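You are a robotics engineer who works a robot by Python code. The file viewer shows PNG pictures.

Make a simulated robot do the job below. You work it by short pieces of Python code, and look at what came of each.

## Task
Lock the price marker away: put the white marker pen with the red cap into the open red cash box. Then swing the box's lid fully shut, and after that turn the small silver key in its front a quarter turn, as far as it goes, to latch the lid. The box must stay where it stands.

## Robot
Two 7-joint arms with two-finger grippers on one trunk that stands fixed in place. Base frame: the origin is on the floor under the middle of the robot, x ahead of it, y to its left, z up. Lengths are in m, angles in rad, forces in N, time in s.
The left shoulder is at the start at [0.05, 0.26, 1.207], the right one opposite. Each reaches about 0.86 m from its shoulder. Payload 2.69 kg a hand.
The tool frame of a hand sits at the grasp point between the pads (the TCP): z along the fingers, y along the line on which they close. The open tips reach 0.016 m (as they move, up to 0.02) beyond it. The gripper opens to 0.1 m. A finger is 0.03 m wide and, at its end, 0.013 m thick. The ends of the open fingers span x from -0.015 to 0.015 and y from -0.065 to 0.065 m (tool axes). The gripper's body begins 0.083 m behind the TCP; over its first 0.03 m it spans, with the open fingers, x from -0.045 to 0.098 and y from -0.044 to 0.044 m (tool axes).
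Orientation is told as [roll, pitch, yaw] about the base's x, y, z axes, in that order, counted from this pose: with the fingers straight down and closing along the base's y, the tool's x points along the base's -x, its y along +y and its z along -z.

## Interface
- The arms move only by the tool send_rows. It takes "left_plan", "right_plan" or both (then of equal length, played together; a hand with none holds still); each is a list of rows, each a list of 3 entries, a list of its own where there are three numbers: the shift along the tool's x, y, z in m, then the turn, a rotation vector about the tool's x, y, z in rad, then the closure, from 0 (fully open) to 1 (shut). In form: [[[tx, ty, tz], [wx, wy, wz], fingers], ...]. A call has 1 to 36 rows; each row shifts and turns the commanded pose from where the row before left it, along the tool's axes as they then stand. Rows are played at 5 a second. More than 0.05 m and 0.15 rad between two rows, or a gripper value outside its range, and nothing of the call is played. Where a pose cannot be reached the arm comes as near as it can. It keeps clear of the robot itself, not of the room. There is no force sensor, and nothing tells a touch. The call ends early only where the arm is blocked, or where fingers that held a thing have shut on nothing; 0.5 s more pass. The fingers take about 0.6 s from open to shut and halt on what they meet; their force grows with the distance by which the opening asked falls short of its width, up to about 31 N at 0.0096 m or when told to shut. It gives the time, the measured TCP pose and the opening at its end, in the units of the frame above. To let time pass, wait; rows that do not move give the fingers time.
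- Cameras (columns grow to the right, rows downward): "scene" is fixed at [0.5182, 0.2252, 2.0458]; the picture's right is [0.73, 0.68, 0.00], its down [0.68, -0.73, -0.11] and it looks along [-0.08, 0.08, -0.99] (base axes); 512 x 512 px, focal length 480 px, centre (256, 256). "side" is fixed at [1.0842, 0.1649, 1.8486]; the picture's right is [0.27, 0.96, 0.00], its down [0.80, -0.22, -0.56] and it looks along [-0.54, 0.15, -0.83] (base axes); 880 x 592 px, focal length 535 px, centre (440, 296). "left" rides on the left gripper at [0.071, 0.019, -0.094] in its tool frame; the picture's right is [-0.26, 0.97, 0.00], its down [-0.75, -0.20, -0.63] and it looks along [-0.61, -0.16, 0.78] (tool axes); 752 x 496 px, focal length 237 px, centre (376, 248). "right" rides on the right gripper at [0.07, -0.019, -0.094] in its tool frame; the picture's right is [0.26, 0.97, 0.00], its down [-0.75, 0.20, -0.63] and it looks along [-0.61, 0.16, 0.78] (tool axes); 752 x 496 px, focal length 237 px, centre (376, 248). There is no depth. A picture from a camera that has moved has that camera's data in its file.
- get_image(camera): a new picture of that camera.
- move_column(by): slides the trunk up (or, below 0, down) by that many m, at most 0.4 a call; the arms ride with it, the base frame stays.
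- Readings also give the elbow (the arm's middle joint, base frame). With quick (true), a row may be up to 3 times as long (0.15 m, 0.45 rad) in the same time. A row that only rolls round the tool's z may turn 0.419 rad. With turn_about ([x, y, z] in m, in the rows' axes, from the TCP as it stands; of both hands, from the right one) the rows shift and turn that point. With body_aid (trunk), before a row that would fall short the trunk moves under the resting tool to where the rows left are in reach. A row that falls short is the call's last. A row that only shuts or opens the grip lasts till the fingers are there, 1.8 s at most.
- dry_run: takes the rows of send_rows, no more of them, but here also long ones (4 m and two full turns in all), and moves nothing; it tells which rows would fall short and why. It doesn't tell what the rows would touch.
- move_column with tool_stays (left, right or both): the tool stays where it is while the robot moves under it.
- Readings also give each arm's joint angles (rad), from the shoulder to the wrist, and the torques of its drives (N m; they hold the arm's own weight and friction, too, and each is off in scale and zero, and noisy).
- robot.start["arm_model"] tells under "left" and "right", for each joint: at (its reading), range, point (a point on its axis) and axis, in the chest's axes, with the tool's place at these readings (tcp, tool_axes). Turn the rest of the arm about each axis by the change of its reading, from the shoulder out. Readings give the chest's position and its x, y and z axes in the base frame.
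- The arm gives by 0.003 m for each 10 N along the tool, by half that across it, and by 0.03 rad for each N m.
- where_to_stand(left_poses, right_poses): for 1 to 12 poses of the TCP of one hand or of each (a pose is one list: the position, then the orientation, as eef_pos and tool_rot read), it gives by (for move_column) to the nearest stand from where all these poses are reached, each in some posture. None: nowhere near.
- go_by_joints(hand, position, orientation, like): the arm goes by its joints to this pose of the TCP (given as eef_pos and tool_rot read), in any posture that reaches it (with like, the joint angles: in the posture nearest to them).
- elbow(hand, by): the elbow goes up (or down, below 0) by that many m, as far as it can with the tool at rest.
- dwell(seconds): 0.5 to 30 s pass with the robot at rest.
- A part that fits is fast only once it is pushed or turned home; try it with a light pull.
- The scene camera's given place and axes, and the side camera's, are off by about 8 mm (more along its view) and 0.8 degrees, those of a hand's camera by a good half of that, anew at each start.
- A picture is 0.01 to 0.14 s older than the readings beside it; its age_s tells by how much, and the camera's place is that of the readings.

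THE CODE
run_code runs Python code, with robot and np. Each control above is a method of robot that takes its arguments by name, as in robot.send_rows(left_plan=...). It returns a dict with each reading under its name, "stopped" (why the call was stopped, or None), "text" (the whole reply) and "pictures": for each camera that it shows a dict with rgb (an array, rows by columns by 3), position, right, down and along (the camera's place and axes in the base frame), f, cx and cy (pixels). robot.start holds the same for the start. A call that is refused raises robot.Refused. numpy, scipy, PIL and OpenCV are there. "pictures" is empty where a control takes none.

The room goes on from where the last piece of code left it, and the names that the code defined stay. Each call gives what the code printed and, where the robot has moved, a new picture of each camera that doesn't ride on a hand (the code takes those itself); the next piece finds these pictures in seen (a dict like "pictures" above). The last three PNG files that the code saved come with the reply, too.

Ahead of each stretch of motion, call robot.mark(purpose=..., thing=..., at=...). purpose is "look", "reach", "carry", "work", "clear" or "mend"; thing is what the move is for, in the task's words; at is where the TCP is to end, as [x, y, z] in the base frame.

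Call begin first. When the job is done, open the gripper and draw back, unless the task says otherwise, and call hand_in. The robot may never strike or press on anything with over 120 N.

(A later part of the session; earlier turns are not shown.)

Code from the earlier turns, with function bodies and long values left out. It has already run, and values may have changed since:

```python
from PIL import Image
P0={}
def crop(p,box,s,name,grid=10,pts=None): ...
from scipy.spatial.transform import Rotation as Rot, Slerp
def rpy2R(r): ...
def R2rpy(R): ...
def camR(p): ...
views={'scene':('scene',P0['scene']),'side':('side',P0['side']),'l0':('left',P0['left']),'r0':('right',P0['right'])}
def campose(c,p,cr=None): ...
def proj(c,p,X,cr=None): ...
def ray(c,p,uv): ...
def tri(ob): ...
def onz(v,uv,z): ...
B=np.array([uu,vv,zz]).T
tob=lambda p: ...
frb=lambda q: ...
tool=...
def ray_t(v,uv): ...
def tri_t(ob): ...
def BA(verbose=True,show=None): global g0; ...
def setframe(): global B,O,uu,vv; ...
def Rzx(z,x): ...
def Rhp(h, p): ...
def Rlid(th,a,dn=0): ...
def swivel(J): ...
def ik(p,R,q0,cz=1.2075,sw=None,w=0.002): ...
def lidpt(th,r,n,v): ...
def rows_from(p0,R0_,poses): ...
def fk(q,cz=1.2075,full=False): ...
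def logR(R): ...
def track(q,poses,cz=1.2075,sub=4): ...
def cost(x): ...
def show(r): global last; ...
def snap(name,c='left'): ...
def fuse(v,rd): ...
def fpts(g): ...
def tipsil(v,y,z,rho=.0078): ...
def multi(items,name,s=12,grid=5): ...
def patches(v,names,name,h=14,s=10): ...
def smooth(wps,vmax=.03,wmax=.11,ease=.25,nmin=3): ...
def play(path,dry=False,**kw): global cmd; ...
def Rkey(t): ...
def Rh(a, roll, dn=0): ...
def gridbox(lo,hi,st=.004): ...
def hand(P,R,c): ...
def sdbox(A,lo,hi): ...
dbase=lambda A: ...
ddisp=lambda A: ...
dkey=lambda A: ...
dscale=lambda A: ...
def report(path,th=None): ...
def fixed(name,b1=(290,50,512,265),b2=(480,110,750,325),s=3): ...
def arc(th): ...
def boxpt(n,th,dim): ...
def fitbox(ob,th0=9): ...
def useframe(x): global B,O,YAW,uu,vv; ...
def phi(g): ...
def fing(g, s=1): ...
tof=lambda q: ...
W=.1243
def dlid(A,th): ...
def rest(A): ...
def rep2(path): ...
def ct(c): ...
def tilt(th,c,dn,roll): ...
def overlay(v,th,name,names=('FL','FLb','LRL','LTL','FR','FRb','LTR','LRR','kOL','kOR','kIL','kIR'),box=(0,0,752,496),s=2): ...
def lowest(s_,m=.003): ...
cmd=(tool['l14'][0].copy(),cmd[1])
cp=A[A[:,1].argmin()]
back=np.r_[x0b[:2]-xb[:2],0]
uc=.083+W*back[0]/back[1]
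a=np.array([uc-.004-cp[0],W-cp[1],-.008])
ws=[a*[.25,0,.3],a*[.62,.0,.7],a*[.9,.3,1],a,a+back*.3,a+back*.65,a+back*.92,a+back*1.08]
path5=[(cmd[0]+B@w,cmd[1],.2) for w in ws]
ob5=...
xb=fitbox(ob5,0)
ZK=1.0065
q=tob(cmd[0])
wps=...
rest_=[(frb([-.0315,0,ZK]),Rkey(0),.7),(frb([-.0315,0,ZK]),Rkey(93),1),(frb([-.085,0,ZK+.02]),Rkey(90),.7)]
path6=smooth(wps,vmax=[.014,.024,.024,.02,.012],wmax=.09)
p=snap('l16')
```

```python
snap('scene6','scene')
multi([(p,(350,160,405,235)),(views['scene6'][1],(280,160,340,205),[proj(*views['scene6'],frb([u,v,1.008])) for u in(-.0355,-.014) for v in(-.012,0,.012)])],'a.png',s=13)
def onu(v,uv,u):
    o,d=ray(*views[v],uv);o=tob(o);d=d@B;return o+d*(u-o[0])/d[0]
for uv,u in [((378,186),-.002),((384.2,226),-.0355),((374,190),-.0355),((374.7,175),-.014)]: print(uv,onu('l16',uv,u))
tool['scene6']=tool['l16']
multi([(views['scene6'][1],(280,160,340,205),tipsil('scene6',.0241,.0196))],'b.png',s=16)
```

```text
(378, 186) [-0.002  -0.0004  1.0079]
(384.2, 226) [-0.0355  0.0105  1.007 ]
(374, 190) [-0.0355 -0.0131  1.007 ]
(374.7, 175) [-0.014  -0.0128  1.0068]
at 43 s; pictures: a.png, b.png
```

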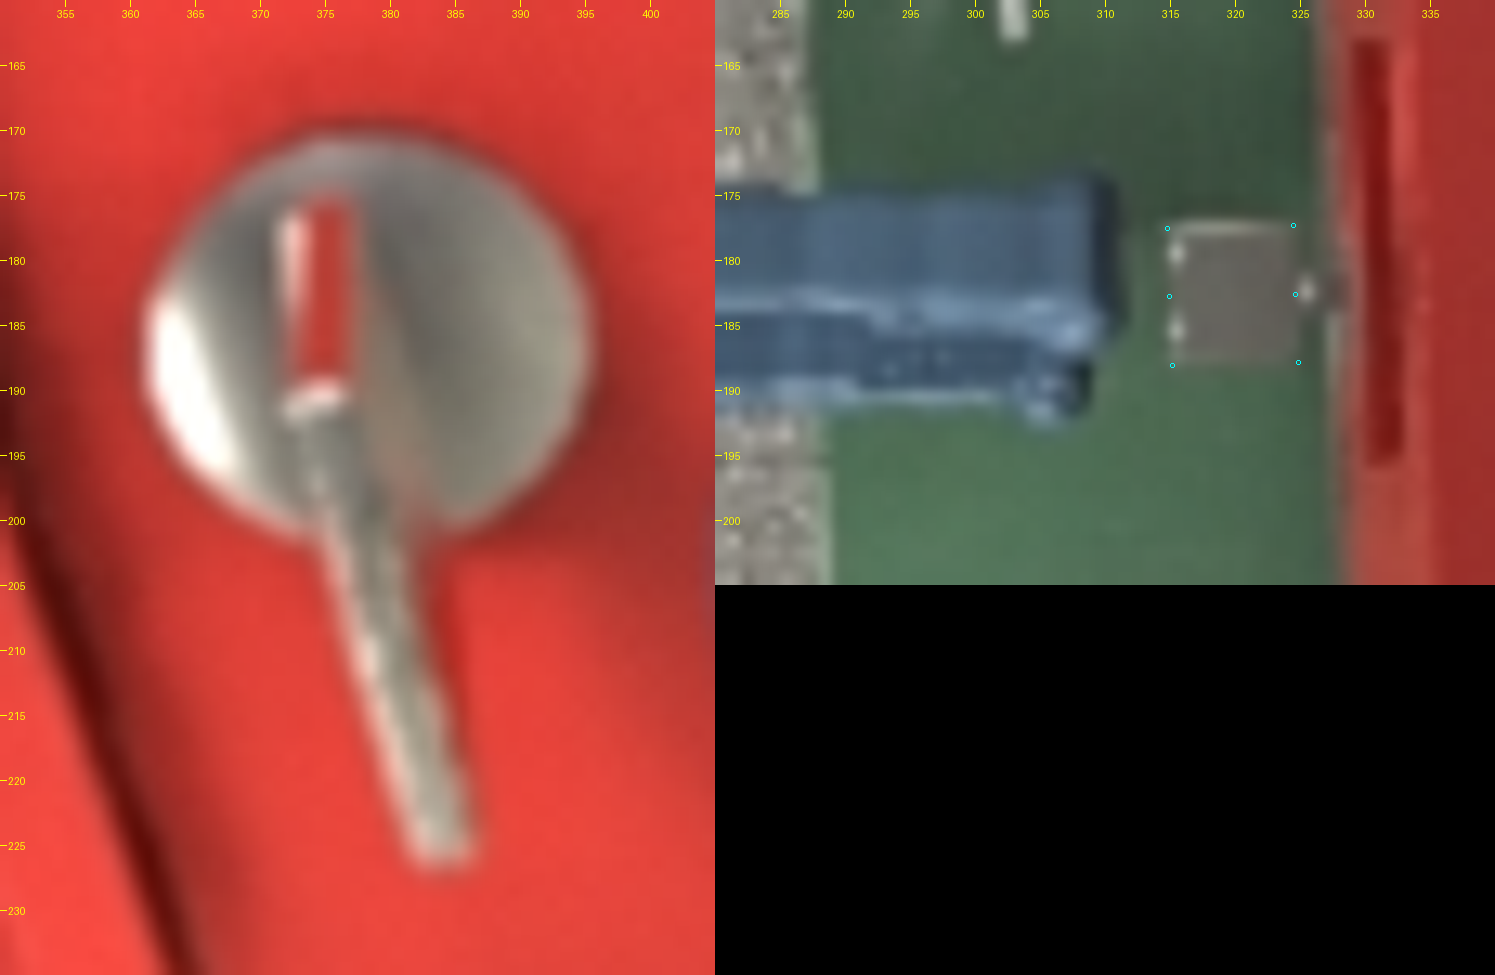

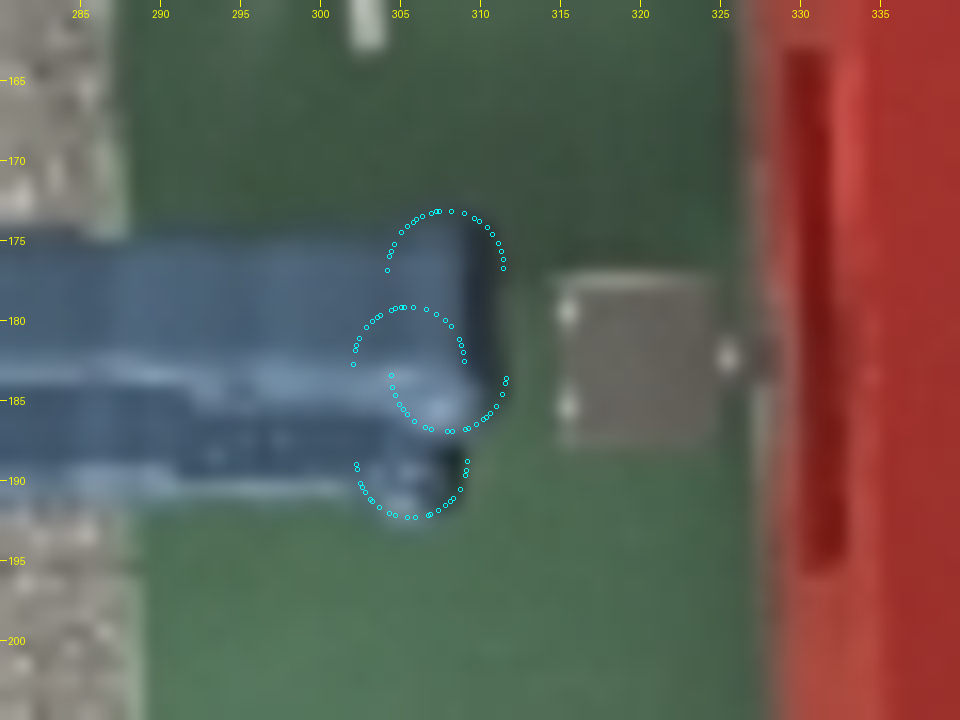

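```python
d=B@np.array([.0335,-.0002,-.0011])
play([(cmd[0]+d*f,cmd[1],c) for f,c in ((.15,.74),(.42,.79),(.7,.83),(.9,.83),(1,.83),(1,1))])
p=snap('l17');fuse('l17',last);print(tob(tool['l17'][0]),tob(cmd[0]),logR(cmd[1].T@tool['l17'][1]));Image.fromarray(p['rgb']).resize((1504,992),Image.BICUBIC).save('a.png')
turn=[(cmd[0],cmd[1]@Rot.from_rotvec([0,0,-np.radians(t)]).as_matrix(),1) for t in (2,6,12,20,28,36,44,52,60,68,75,81,86,89,91,93)]
print(turn[-1][1][:,0]);play(turn,dry=True)
```

```text
6 rows 0.009 0.0 every row is in reach
stopped None t 45.5
left_eef_pos [0.4323, 0.5227, 1.0073]
left_tool_rot [-1.573, 0.0, 2.345]
left_finger_gap 0.0026
left_joint angles [1.347, 1.422, -2.08, 2.197, -0.442, -1.688, -2.587]
left_joint torques [6.13, 1.37, 4.75, 2.61, -0.38, -0.22, 0.02]
left_elbow [0.1112, 0.5844, 1.1836]
chest position [-0.0005, -0.0004, 1.2059]
right_eef_pos [0.3041, 0.0448, 1.3989]
box frame [-0.0319 -0.0011  1.0073] | extra [("left joints allow a turn about the tool's z of", [0.349, -5.585])]
cmd [0.4327 0.5243 1.0054] [-1.5708 -0.      2.3505]
l17 spread [[0.2, 0.0, 0.2], [0.2, -0.1, -0.2], [-0.4, 0.1, -0.0]] [0.0022, 0.0024, 0.0012]
[-0.0321 -0.0009  1.0071] [-0.0305 -0.0002  1.0054] [ 0.0031  0.0039 -0.0015]
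[-0.0368  0.0372  0.9986]
16 rows 0.0 0.14 every row is in reach
at 46 s; pictures: scene, side, a.png
```

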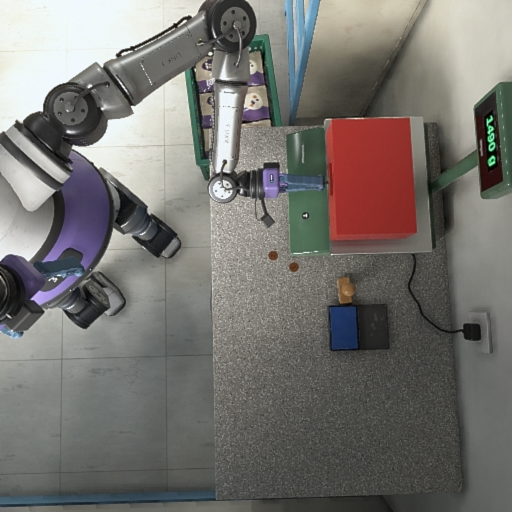

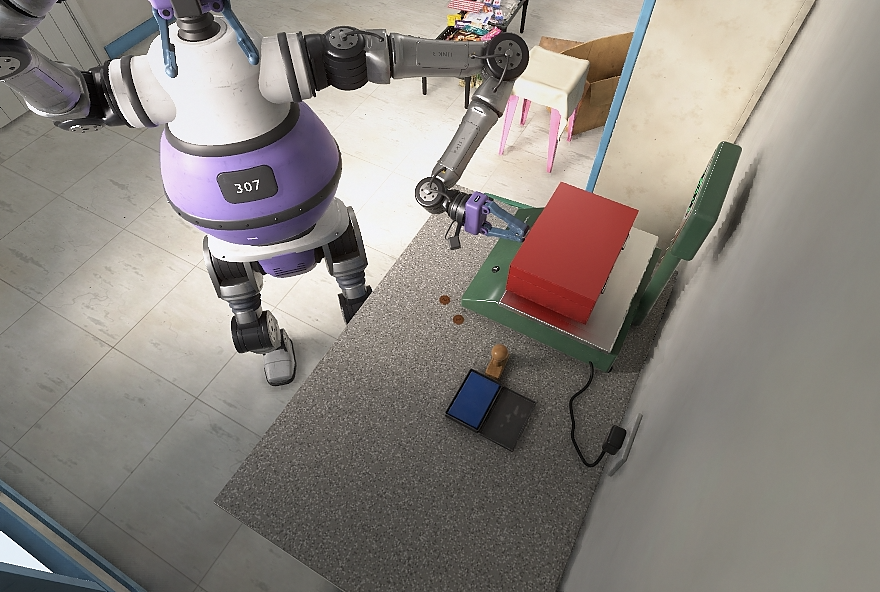

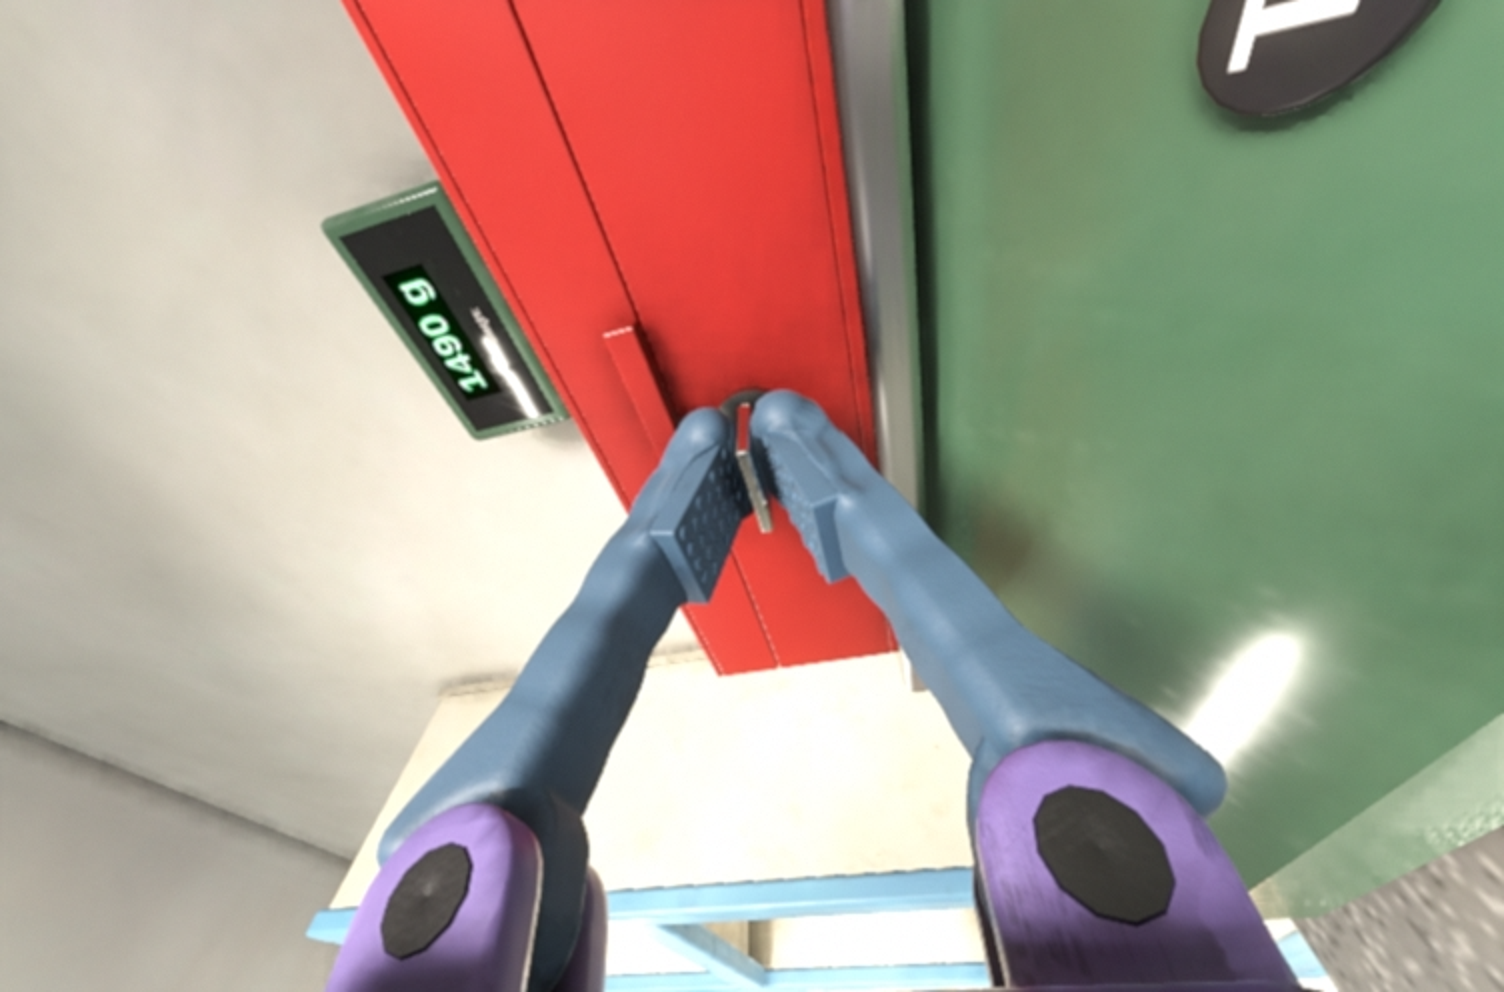

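```python
robot.mark(purpose='work',thing='small silver key',at=[float(a) for a in tool['l17'][0]])
Rk0=tool['l17'][1]
play(turn)
p=snap('l18');fuse('l18',last);print(tob(tool['l18'][0]),np.degrees(logR(Rk0.T@tool['l18'][1])));Image.fromarray(p['rgb']).resize((1504,992),Image.BICUBIC).save('a.png')
fixed('b.png',(230,80,512,290),(400,130,680,340))
multi([(views['l17'][1],(335,185,420,285)),(p,(335,185,420,285))],'c.png',s=8,grid=10)
```

```text
16 rows 0.0 0.14 every row is in reach
stopped None t 49.0
left_eef_pos [0.4321, 0.5228, 1.0076]
left_tool_rot [1.63, 1.534, -0.734]
left_finger_gap 0.0032
left_joint angles [1.178, 1.435, -1.899, 2.199, -0.456, -1.677, -1.007]
left_joint torques [4.74, 1.39, 4.17, 3.32, 0.03, 0.45, 0.47]
left_elbow [0.1029, 0.5837, 1.1743]
chest position [-0.0006, -0.0005, 1.2059]
right_eef_pos [0.3039, 0.0446, 1.3989]
box frame [-0.032  -0.0008  1.0076] | extra [("left joints allow a turn about the tool's z of", [2.094, -4.014])]
cmd [0.4327 0.5243 1.0054] [ 1.5708  1.5184 -0.7911]
l18 spread [[0.6, -0.0, 0.6], [-0.2, 0.1, 0.0], [-0.4, -0.0, -0.6]] [0.0027, 0.002, 0.0012]
[-0.0324 -0.0004  1.007 ] [  0.0634  -0.2448 -91.9939]
at 49 s; pictures: scene, side, a.png, b.png, c.png
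```

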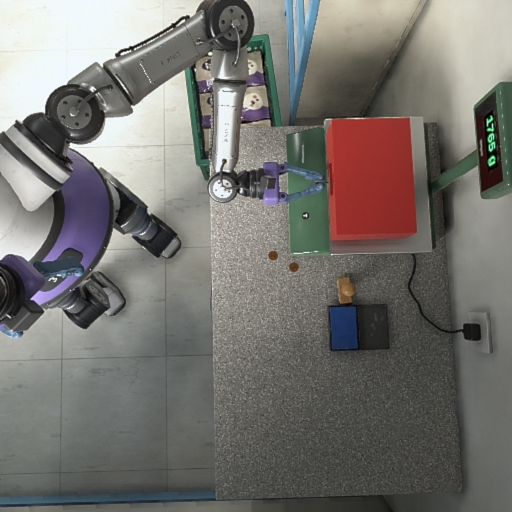

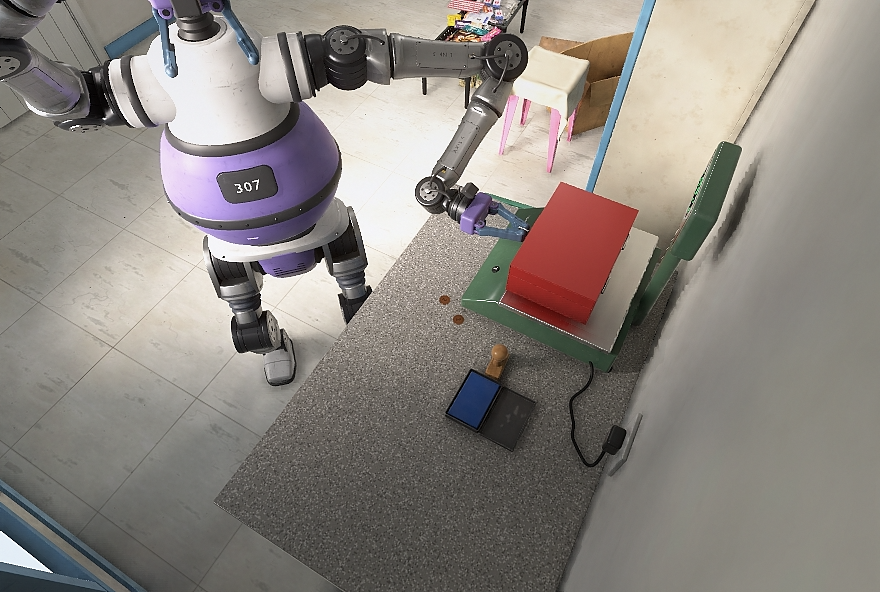

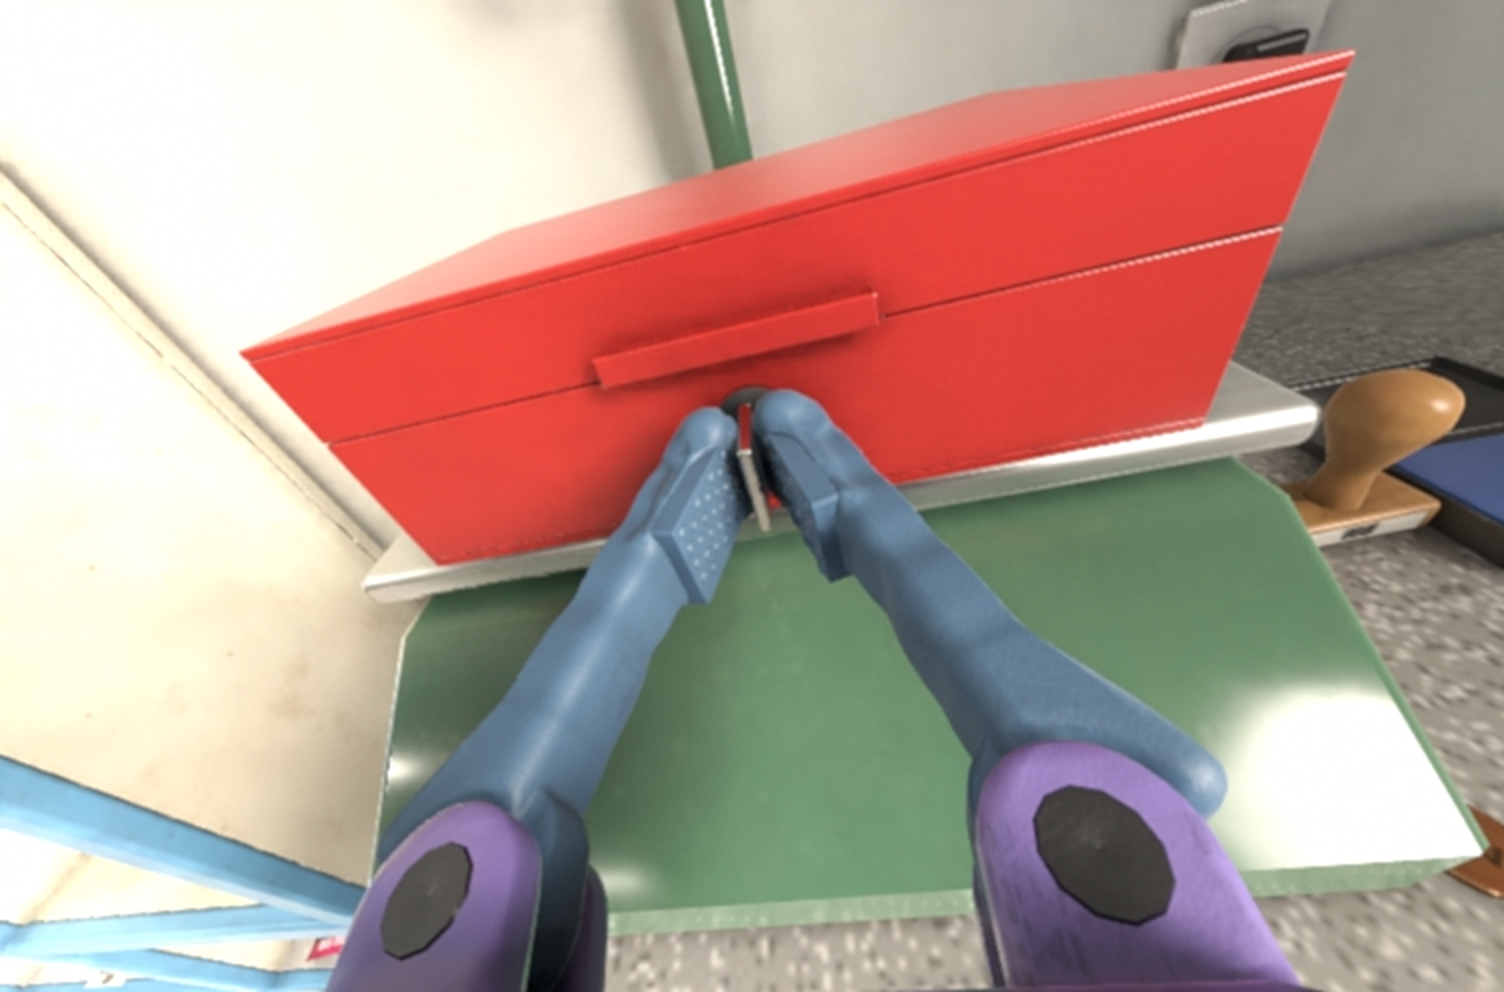

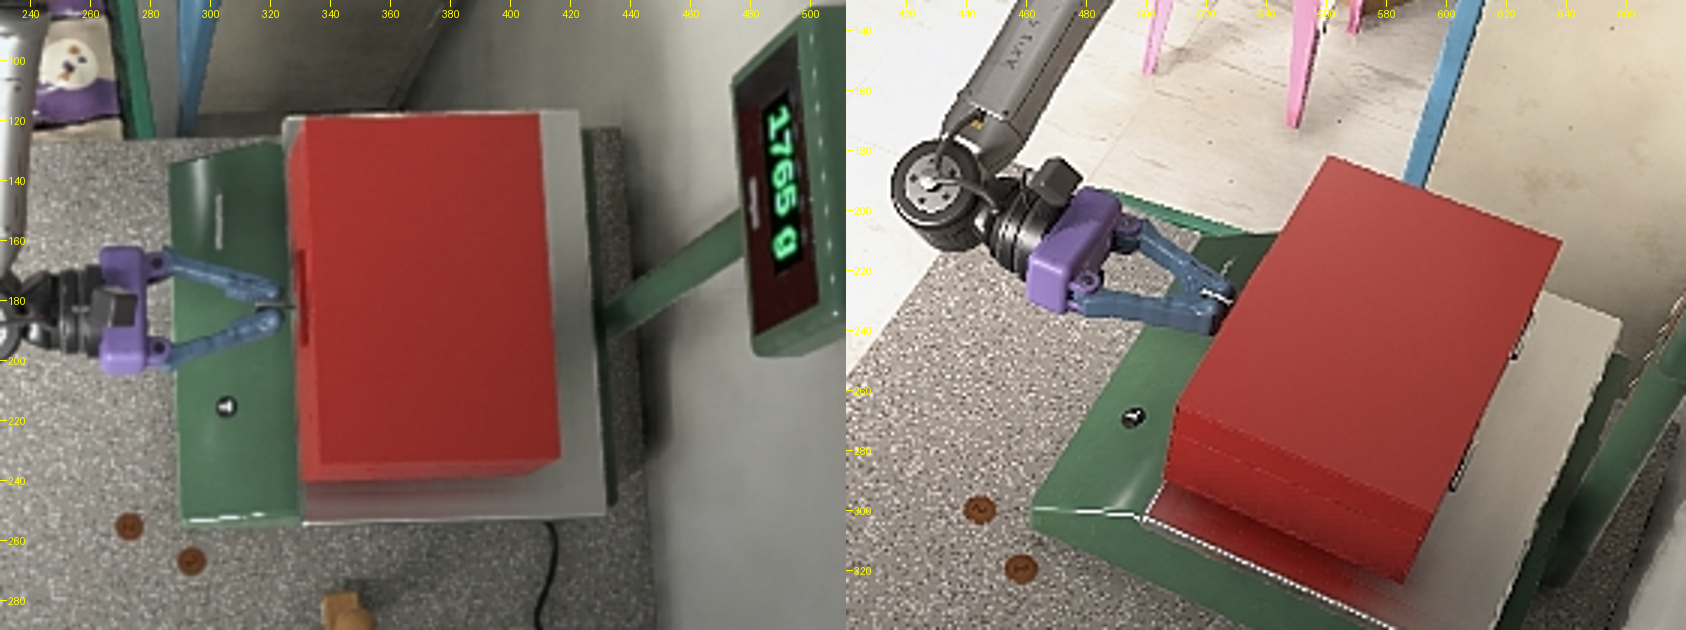

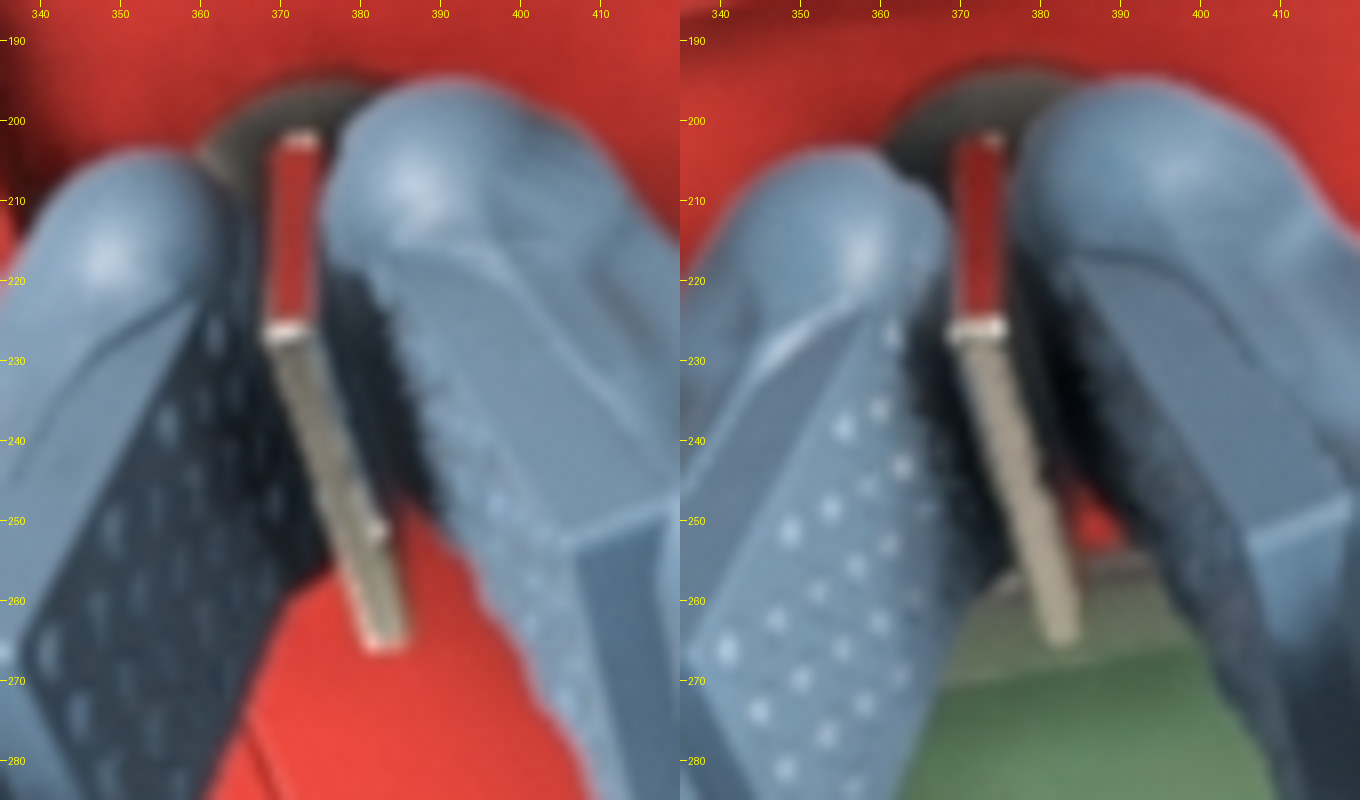

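```python
q=tob(cmd[0]);end=frb([-.115,0,1.085])
path7=[(*cmd,.7)]+smooth([(*cmd,.7),(frb([-.062,0,q[2]+.008]),Rh(90,92,5),.5),(end,Rh(90,90,42),0)],vmax=[.015,.025],wmax=.11)
report(path7,0)
robot.mark(purpose='clear',thing='small silver key',at=[float(a) for a in end])
if play(path7):
    p=snap('l19');fuse('l19',last);Image.fromarray(p['rgb']).resize((1504,992),Image.BICUBIC).save('a.png')
    snap('sceneE','scene');snap('sideE','side')
    multi([(P0['scene'],(255,75,512,365)),(views['sceneE'][1],(255,75,512,365))],'b.png',s=3,grid=20)
    k=proj('left',p,frb([-.025,0,1.007])).astype(int)
    crop(p,(k[0]-45,k[1]-45,k[0]+45,k[1]+45),10,'c.png',pts=[proj('left',p,frb([u,0,1.007+z])) for u in(-.0355,-.014) for z in(-.012,.012)])
```

```text
[-0.031 -0.     1.005] c0.70 base 0.0107 disp 0.302 key 0.002 scale 0.020 lid {'front': 0.0094, 'rear': 0.0114, 'body': 0.105}
[-0.035 -0.     1.006] c0.67 base 0.0154 disp 0.306 key 0.003 scale 0.023 lid {'front': 0.0123, 'rear': 0.014, 'body': 0.1096}
[-0.045 -0.     1.008] c0.61 base 0.0247 disp 0.313 key 0.006 scale 0.028 lid {'front': 0.0191, 'rear': 0.0203, 'body': 0.1186}
[-0.058 -0.     1.012] c0.53 base 0.0369 disp 0.321 key 0.013 scale 0.032 lid {'front': 0.0294, 'rear': 0.0302, 'body': 0.1303}
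[-0.068  0.     1.017] c0.45 base 0.0468 disp 0.328 key 0.022 scale 0.037 lid {'front': 0.0385, 'rear': 0.0391, 'body': 0.1392}
[-0.078  0.     1.023] c0.38 base 0.0563 disp 0.333 key 0.033 scale 0.045 lid {'front': 0.048, 'rear': 0.0484, 'body': 0.1475}
[-0.087  0.     1.032] c0.30 base 0.0660 disp 0.338 key 0.045 scale 0.057 lid {'front': 0.0574, 'rear': 0.0578, 'body': 0.156}
[-0.096  0.     1.043] c0.23 base 0.0760 disp 0.342 key 0.058 scale 0.071 lid {'front': 0.0671, 'rear': 0.0674, 'body': 0.1632}
[-0.103  0.     1.055] c0.15 base 0.0866 disp 0.345 key 0.072 scale 0.086 lid {'front': 0.0777, 'rear': 0.0778, 'body': 0.1705}
[-0.11   0.     1.069] c0.08 base 0.0977 disp 0.346 key 0.086 scale 0.102 lid {'front': 0.089, 'rear': 0.089, 'body': 0.1783}
[-0.113  0.     1.079] c0.03 base 0.1060 disp 0.347 key 0.097 scale 0.114 lid {'front': 0.0958, 'rear': 0.0958, 'body': 0.1841}
[-0.115  0.     1.085] c0.00 base 0.1102 disp 0.346 key 0.103 scale 0.121 lid {'front': 0.099, 'rear': 0.099, 'body': 0.1871}
12 rows 0.015 0.097 left hand would fall short: row 8, 9, 10, 11, 12 (row 8: joint 4 at its end (1 is at the shoulder); short by 0.008 m and 0.052 rad; the last pose is in reach with the trunk moved by -0.05 m; with body_aid the robot looks for a place from which the rows are in reach)
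at 49 s; pictures: scene, side
```

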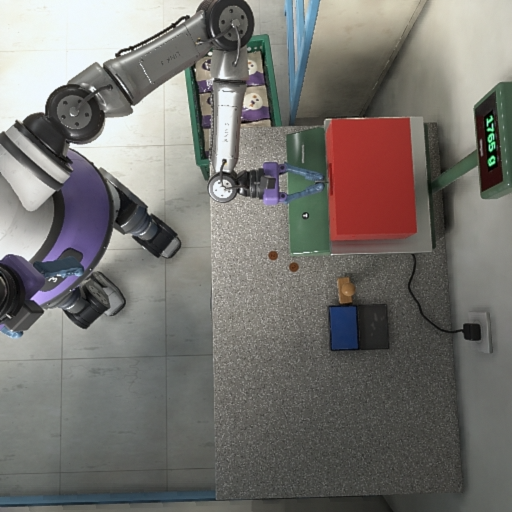

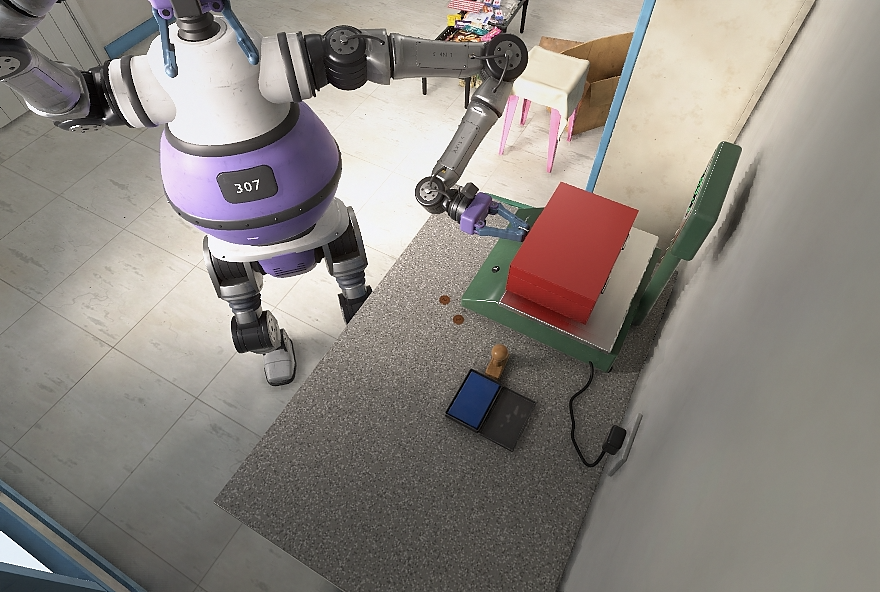

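```python
end=frb([-.11,-.03,1.11])
path7=[(*cmd,.7)]+smooth([(*cmd,.7),(frb([-.058,0,q[2]+.012]),Rh(90,92,10),.5),(frb([-.072,-.008,1.055]),Rh(88,91,33),.25),(end,Rh(85,90,60),0)],vmax=[.015,.025,.025],wmax=.12)
report(path7,0)
robot.mark(purpose='clear',thing='small silver key',at=[float(a) for a in end])
if play(path7):
    p=snap('l19');fuse('l19',last);Image.fromarray(p['rgb']).resize((1504,992),Image.BICUBIC).save('a.png')
    snap('sceneE','scene');snap('sideE','side')
    multi([(P0['scene'],(255,75,512,365)),(views['sceneE'][1],(255,75,512,365))],'b.png',s=3,grid=20)
    k=proj('left',p,frb([-.025,0,1.007])).astype(int)
    crop(p,(k[0]-45,k[1]-45,k[0]+45,k[1]+45),10,'c.png',pts=[proj(*views['l19'],frb([u,0,1.007+z])) for u in(-.0355,-.014) for z in(-.012,.012)])
```

```text
[-0.031 -0.     1.005] c0.70 base 0.0107 disp 0.302 key 0.002 scale 0.020 lid {'front': 0.0094, 'rear': 0.0114, 'body': 0.105}
[-0.036  0.     1.007] c0.67 base 0.0159 disp 0.306 key 0.003 scale 0.024 lid {'front': 0.0122, 'rear': 0.0138, 'body': 0.1098}
[-0.047  0.001  1.01 ] c0.60 base 0.0258 disp 0.313 key 0.006 scale 0.030 lid {'front': 0.0193, 'rear': 0.0204, 'body': 0.1189}
[-0.057  0.     1.017] c0.51 base 0.0358 disp 0.318 key 0.014 scale 0.036 lid {'front': 0.0276, 'rear': 0.0284, 'body': 0.128}
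[-0.062 -0.002  1.025] c0.44 base 0.0404 disp 0.319 key 0.019 scale 0.043 lid {'front': 0.0322, 'rear': 0.0319, 'body': 0.1315}
[-0.065 -0.004  1.035] c0.37 base 0.0439 disp 0.318 key 0.025 scale 0.053 lid {'front': 0.0363, 'rear': 0.0348, 'body': 0.135}
[-0.069 -0.006  1.046] c0.30 base 0.0493 disp 0.316 key 0.034 scale 0.064 lid {'front': 0.0428, 'rear': 0.0391, 'body': 0.1381}
[-0.073 -0.009  1.058] c0.24 base 0.0576 disp 0.315 key 0.045 scale 0.076 lid {'front': 0.0528, 'rear': 0.0467, 'body': 0.1431}
[-0.08  -0.013  1.07 ] c0.18 base 0.0685 disp 0.314 key 0.058 scale 0.090 lid {'front': 0.0619, 'rear': 0.0574, 'body': 0.151}
[-0.089 -0.018  1.082] c0.12 base 0.0818 disp 0.308 key 0.072 scale 0.105 lid {'front': 0.0741, 'rear': 0.0684, 'body': 0.1612}
[-0.098 -0.023  1.095] c0.06 base 0.0970 disp 0.304 key 0.089 scale 0.121 lid {'front': 0.0891, 'rear': 0.0819, 'body': 0.1726}
[-0.106 -0.028  1.105] c0.02 base 0.1086 disp 0.302 key 0.100 scale 0.134 lid {'front': 0.1009, 'rear': 0.0926, 'body': 0.1803}
[-0.11 -0.03  1.11] c0.00 base 0.1147 disp 0.302 key 0.106 scale 0.140 lid {'front': 0.1071, 'rear': 0.0982, 'body': 0.184}
13 rows 0.017 0.111 every row is in reach
stopped None t 52.4
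left_eef_pos [0.3946, 0.4452, 1.1117]
left_tool_rot [0.001, 0.524, -2.453]
left_finger_gap 0.0979
left_joint angles [1.641, 1.524, -1.337, 2.297, 1.251, -1.721, -1.758]
left_joint torques [6.02, -0.83, 6.61, -0.74, -0.55, 0.2, 0.08]
left_elbow [0.0843, 0.5896, 1.2113]
chest position [-0.0003, -0.0003, 1.2059]
right_eef_pos [0.3043, 0.0448, 1.3989]
box frame [-0.1132 -0.0297  1.1117] | extra [("left joints allow a turn about the tool's z of", [1.222, -4.712])]
cmd [0.3971 0.4472 1.11  ] [ 0.      0.5236 -2.4491]
l19 spread [[0.2, 0.1, 0.9], [0.5, -0.6, -0.6], [-0.7, 0.4, -0.3]] [0.0038, 0.0026, 0.0014]
at 52 s; pictures: scene, side, a.png, b.png, c.png
```

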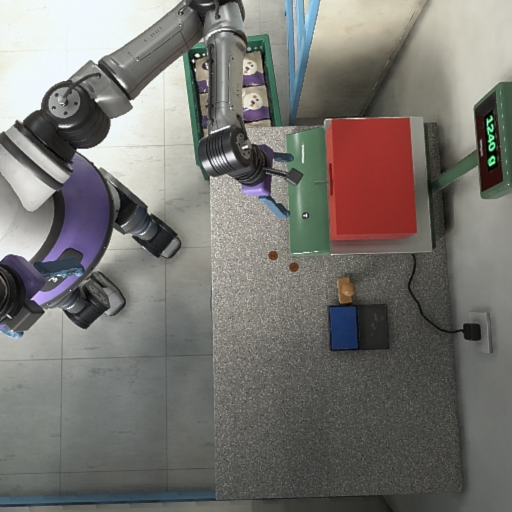

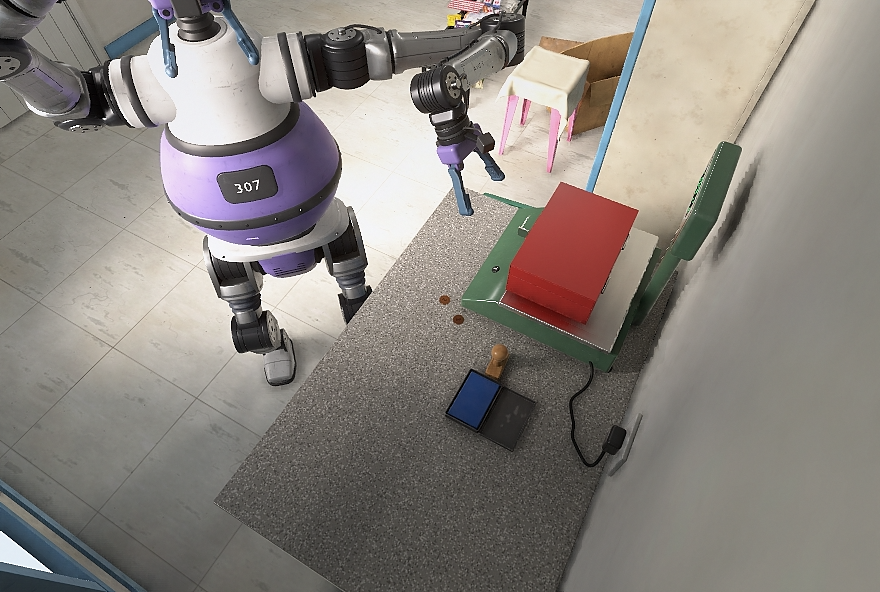

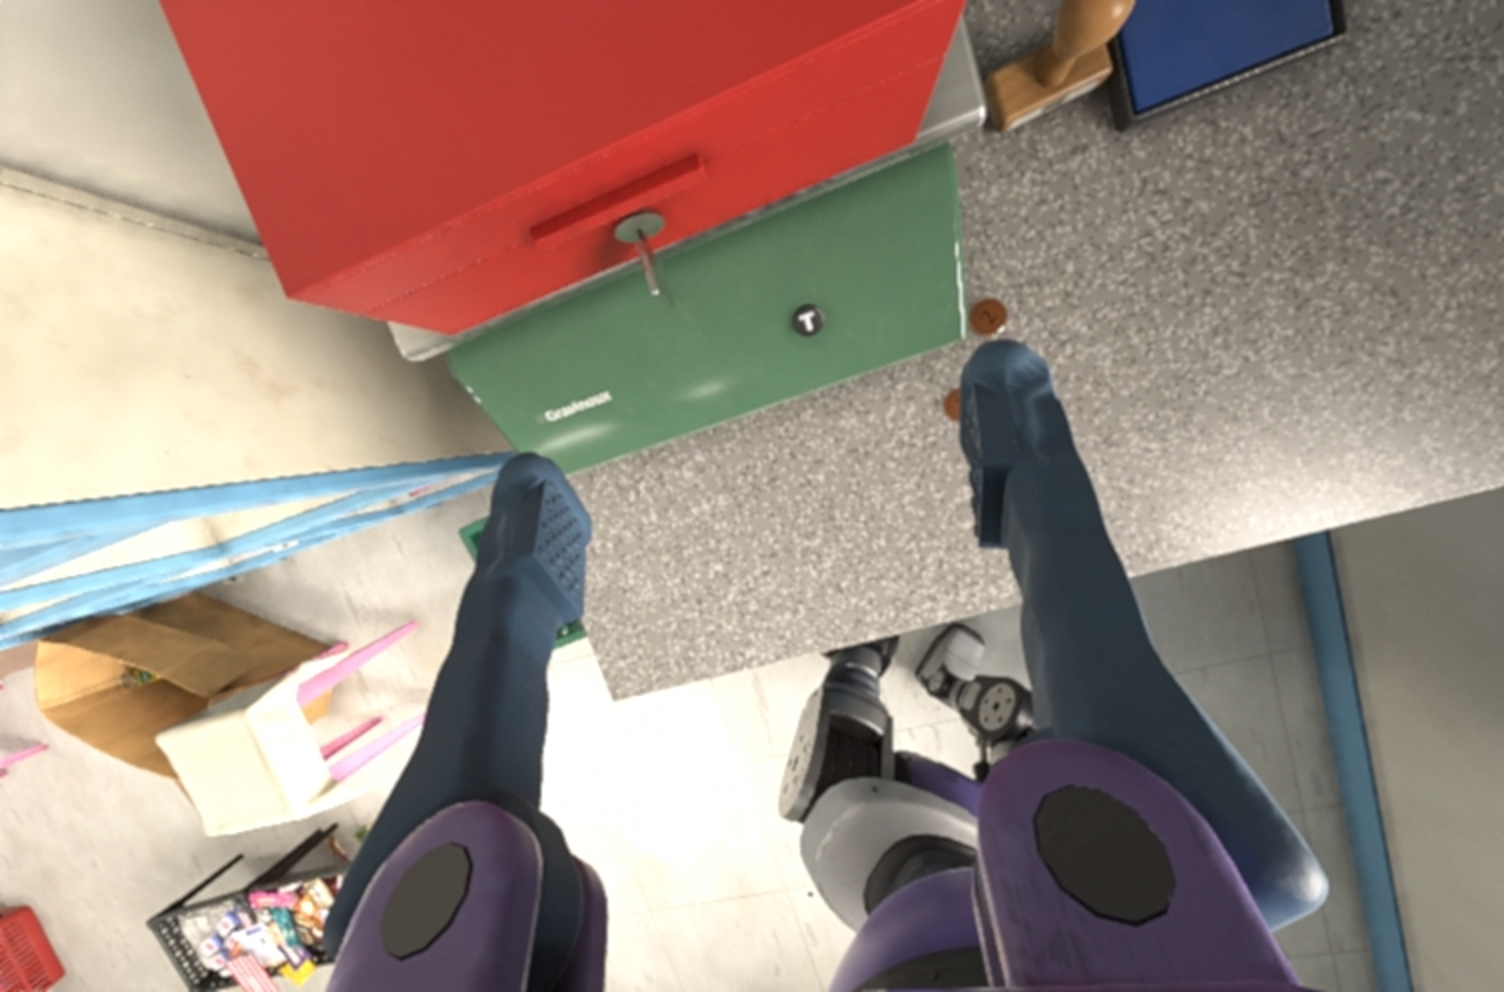

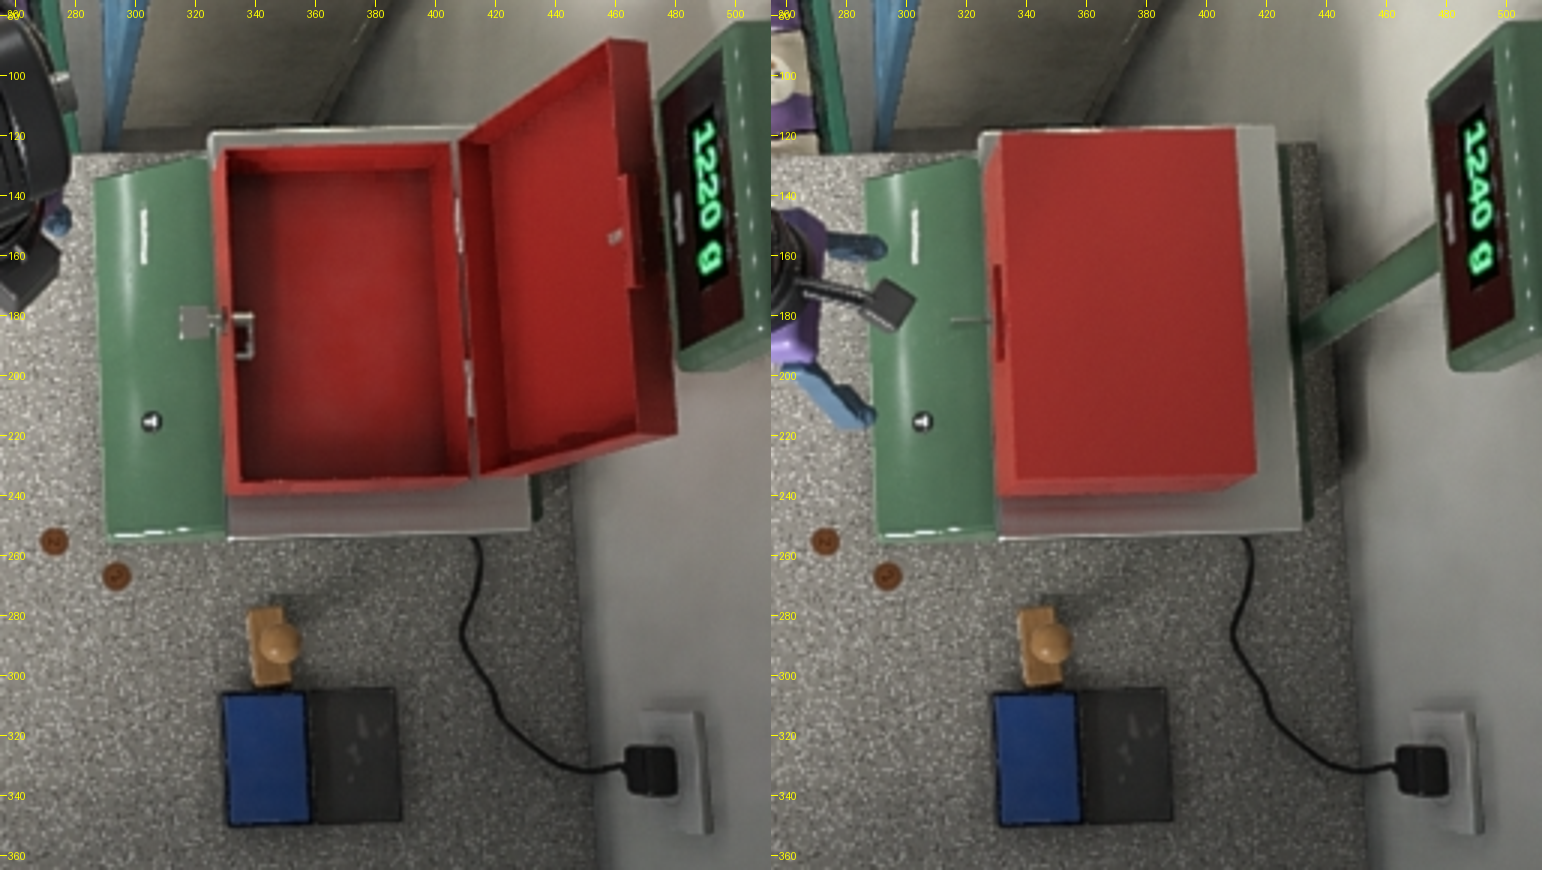

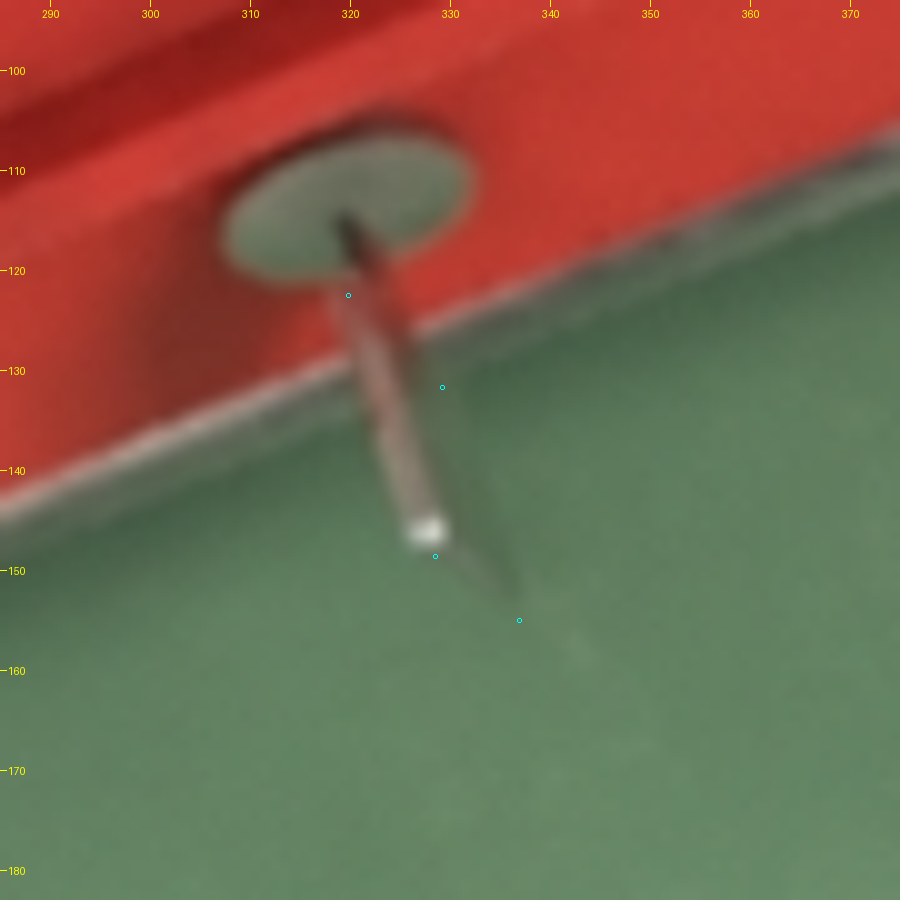

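Request:
hand_in()

```text
Handed in.
```

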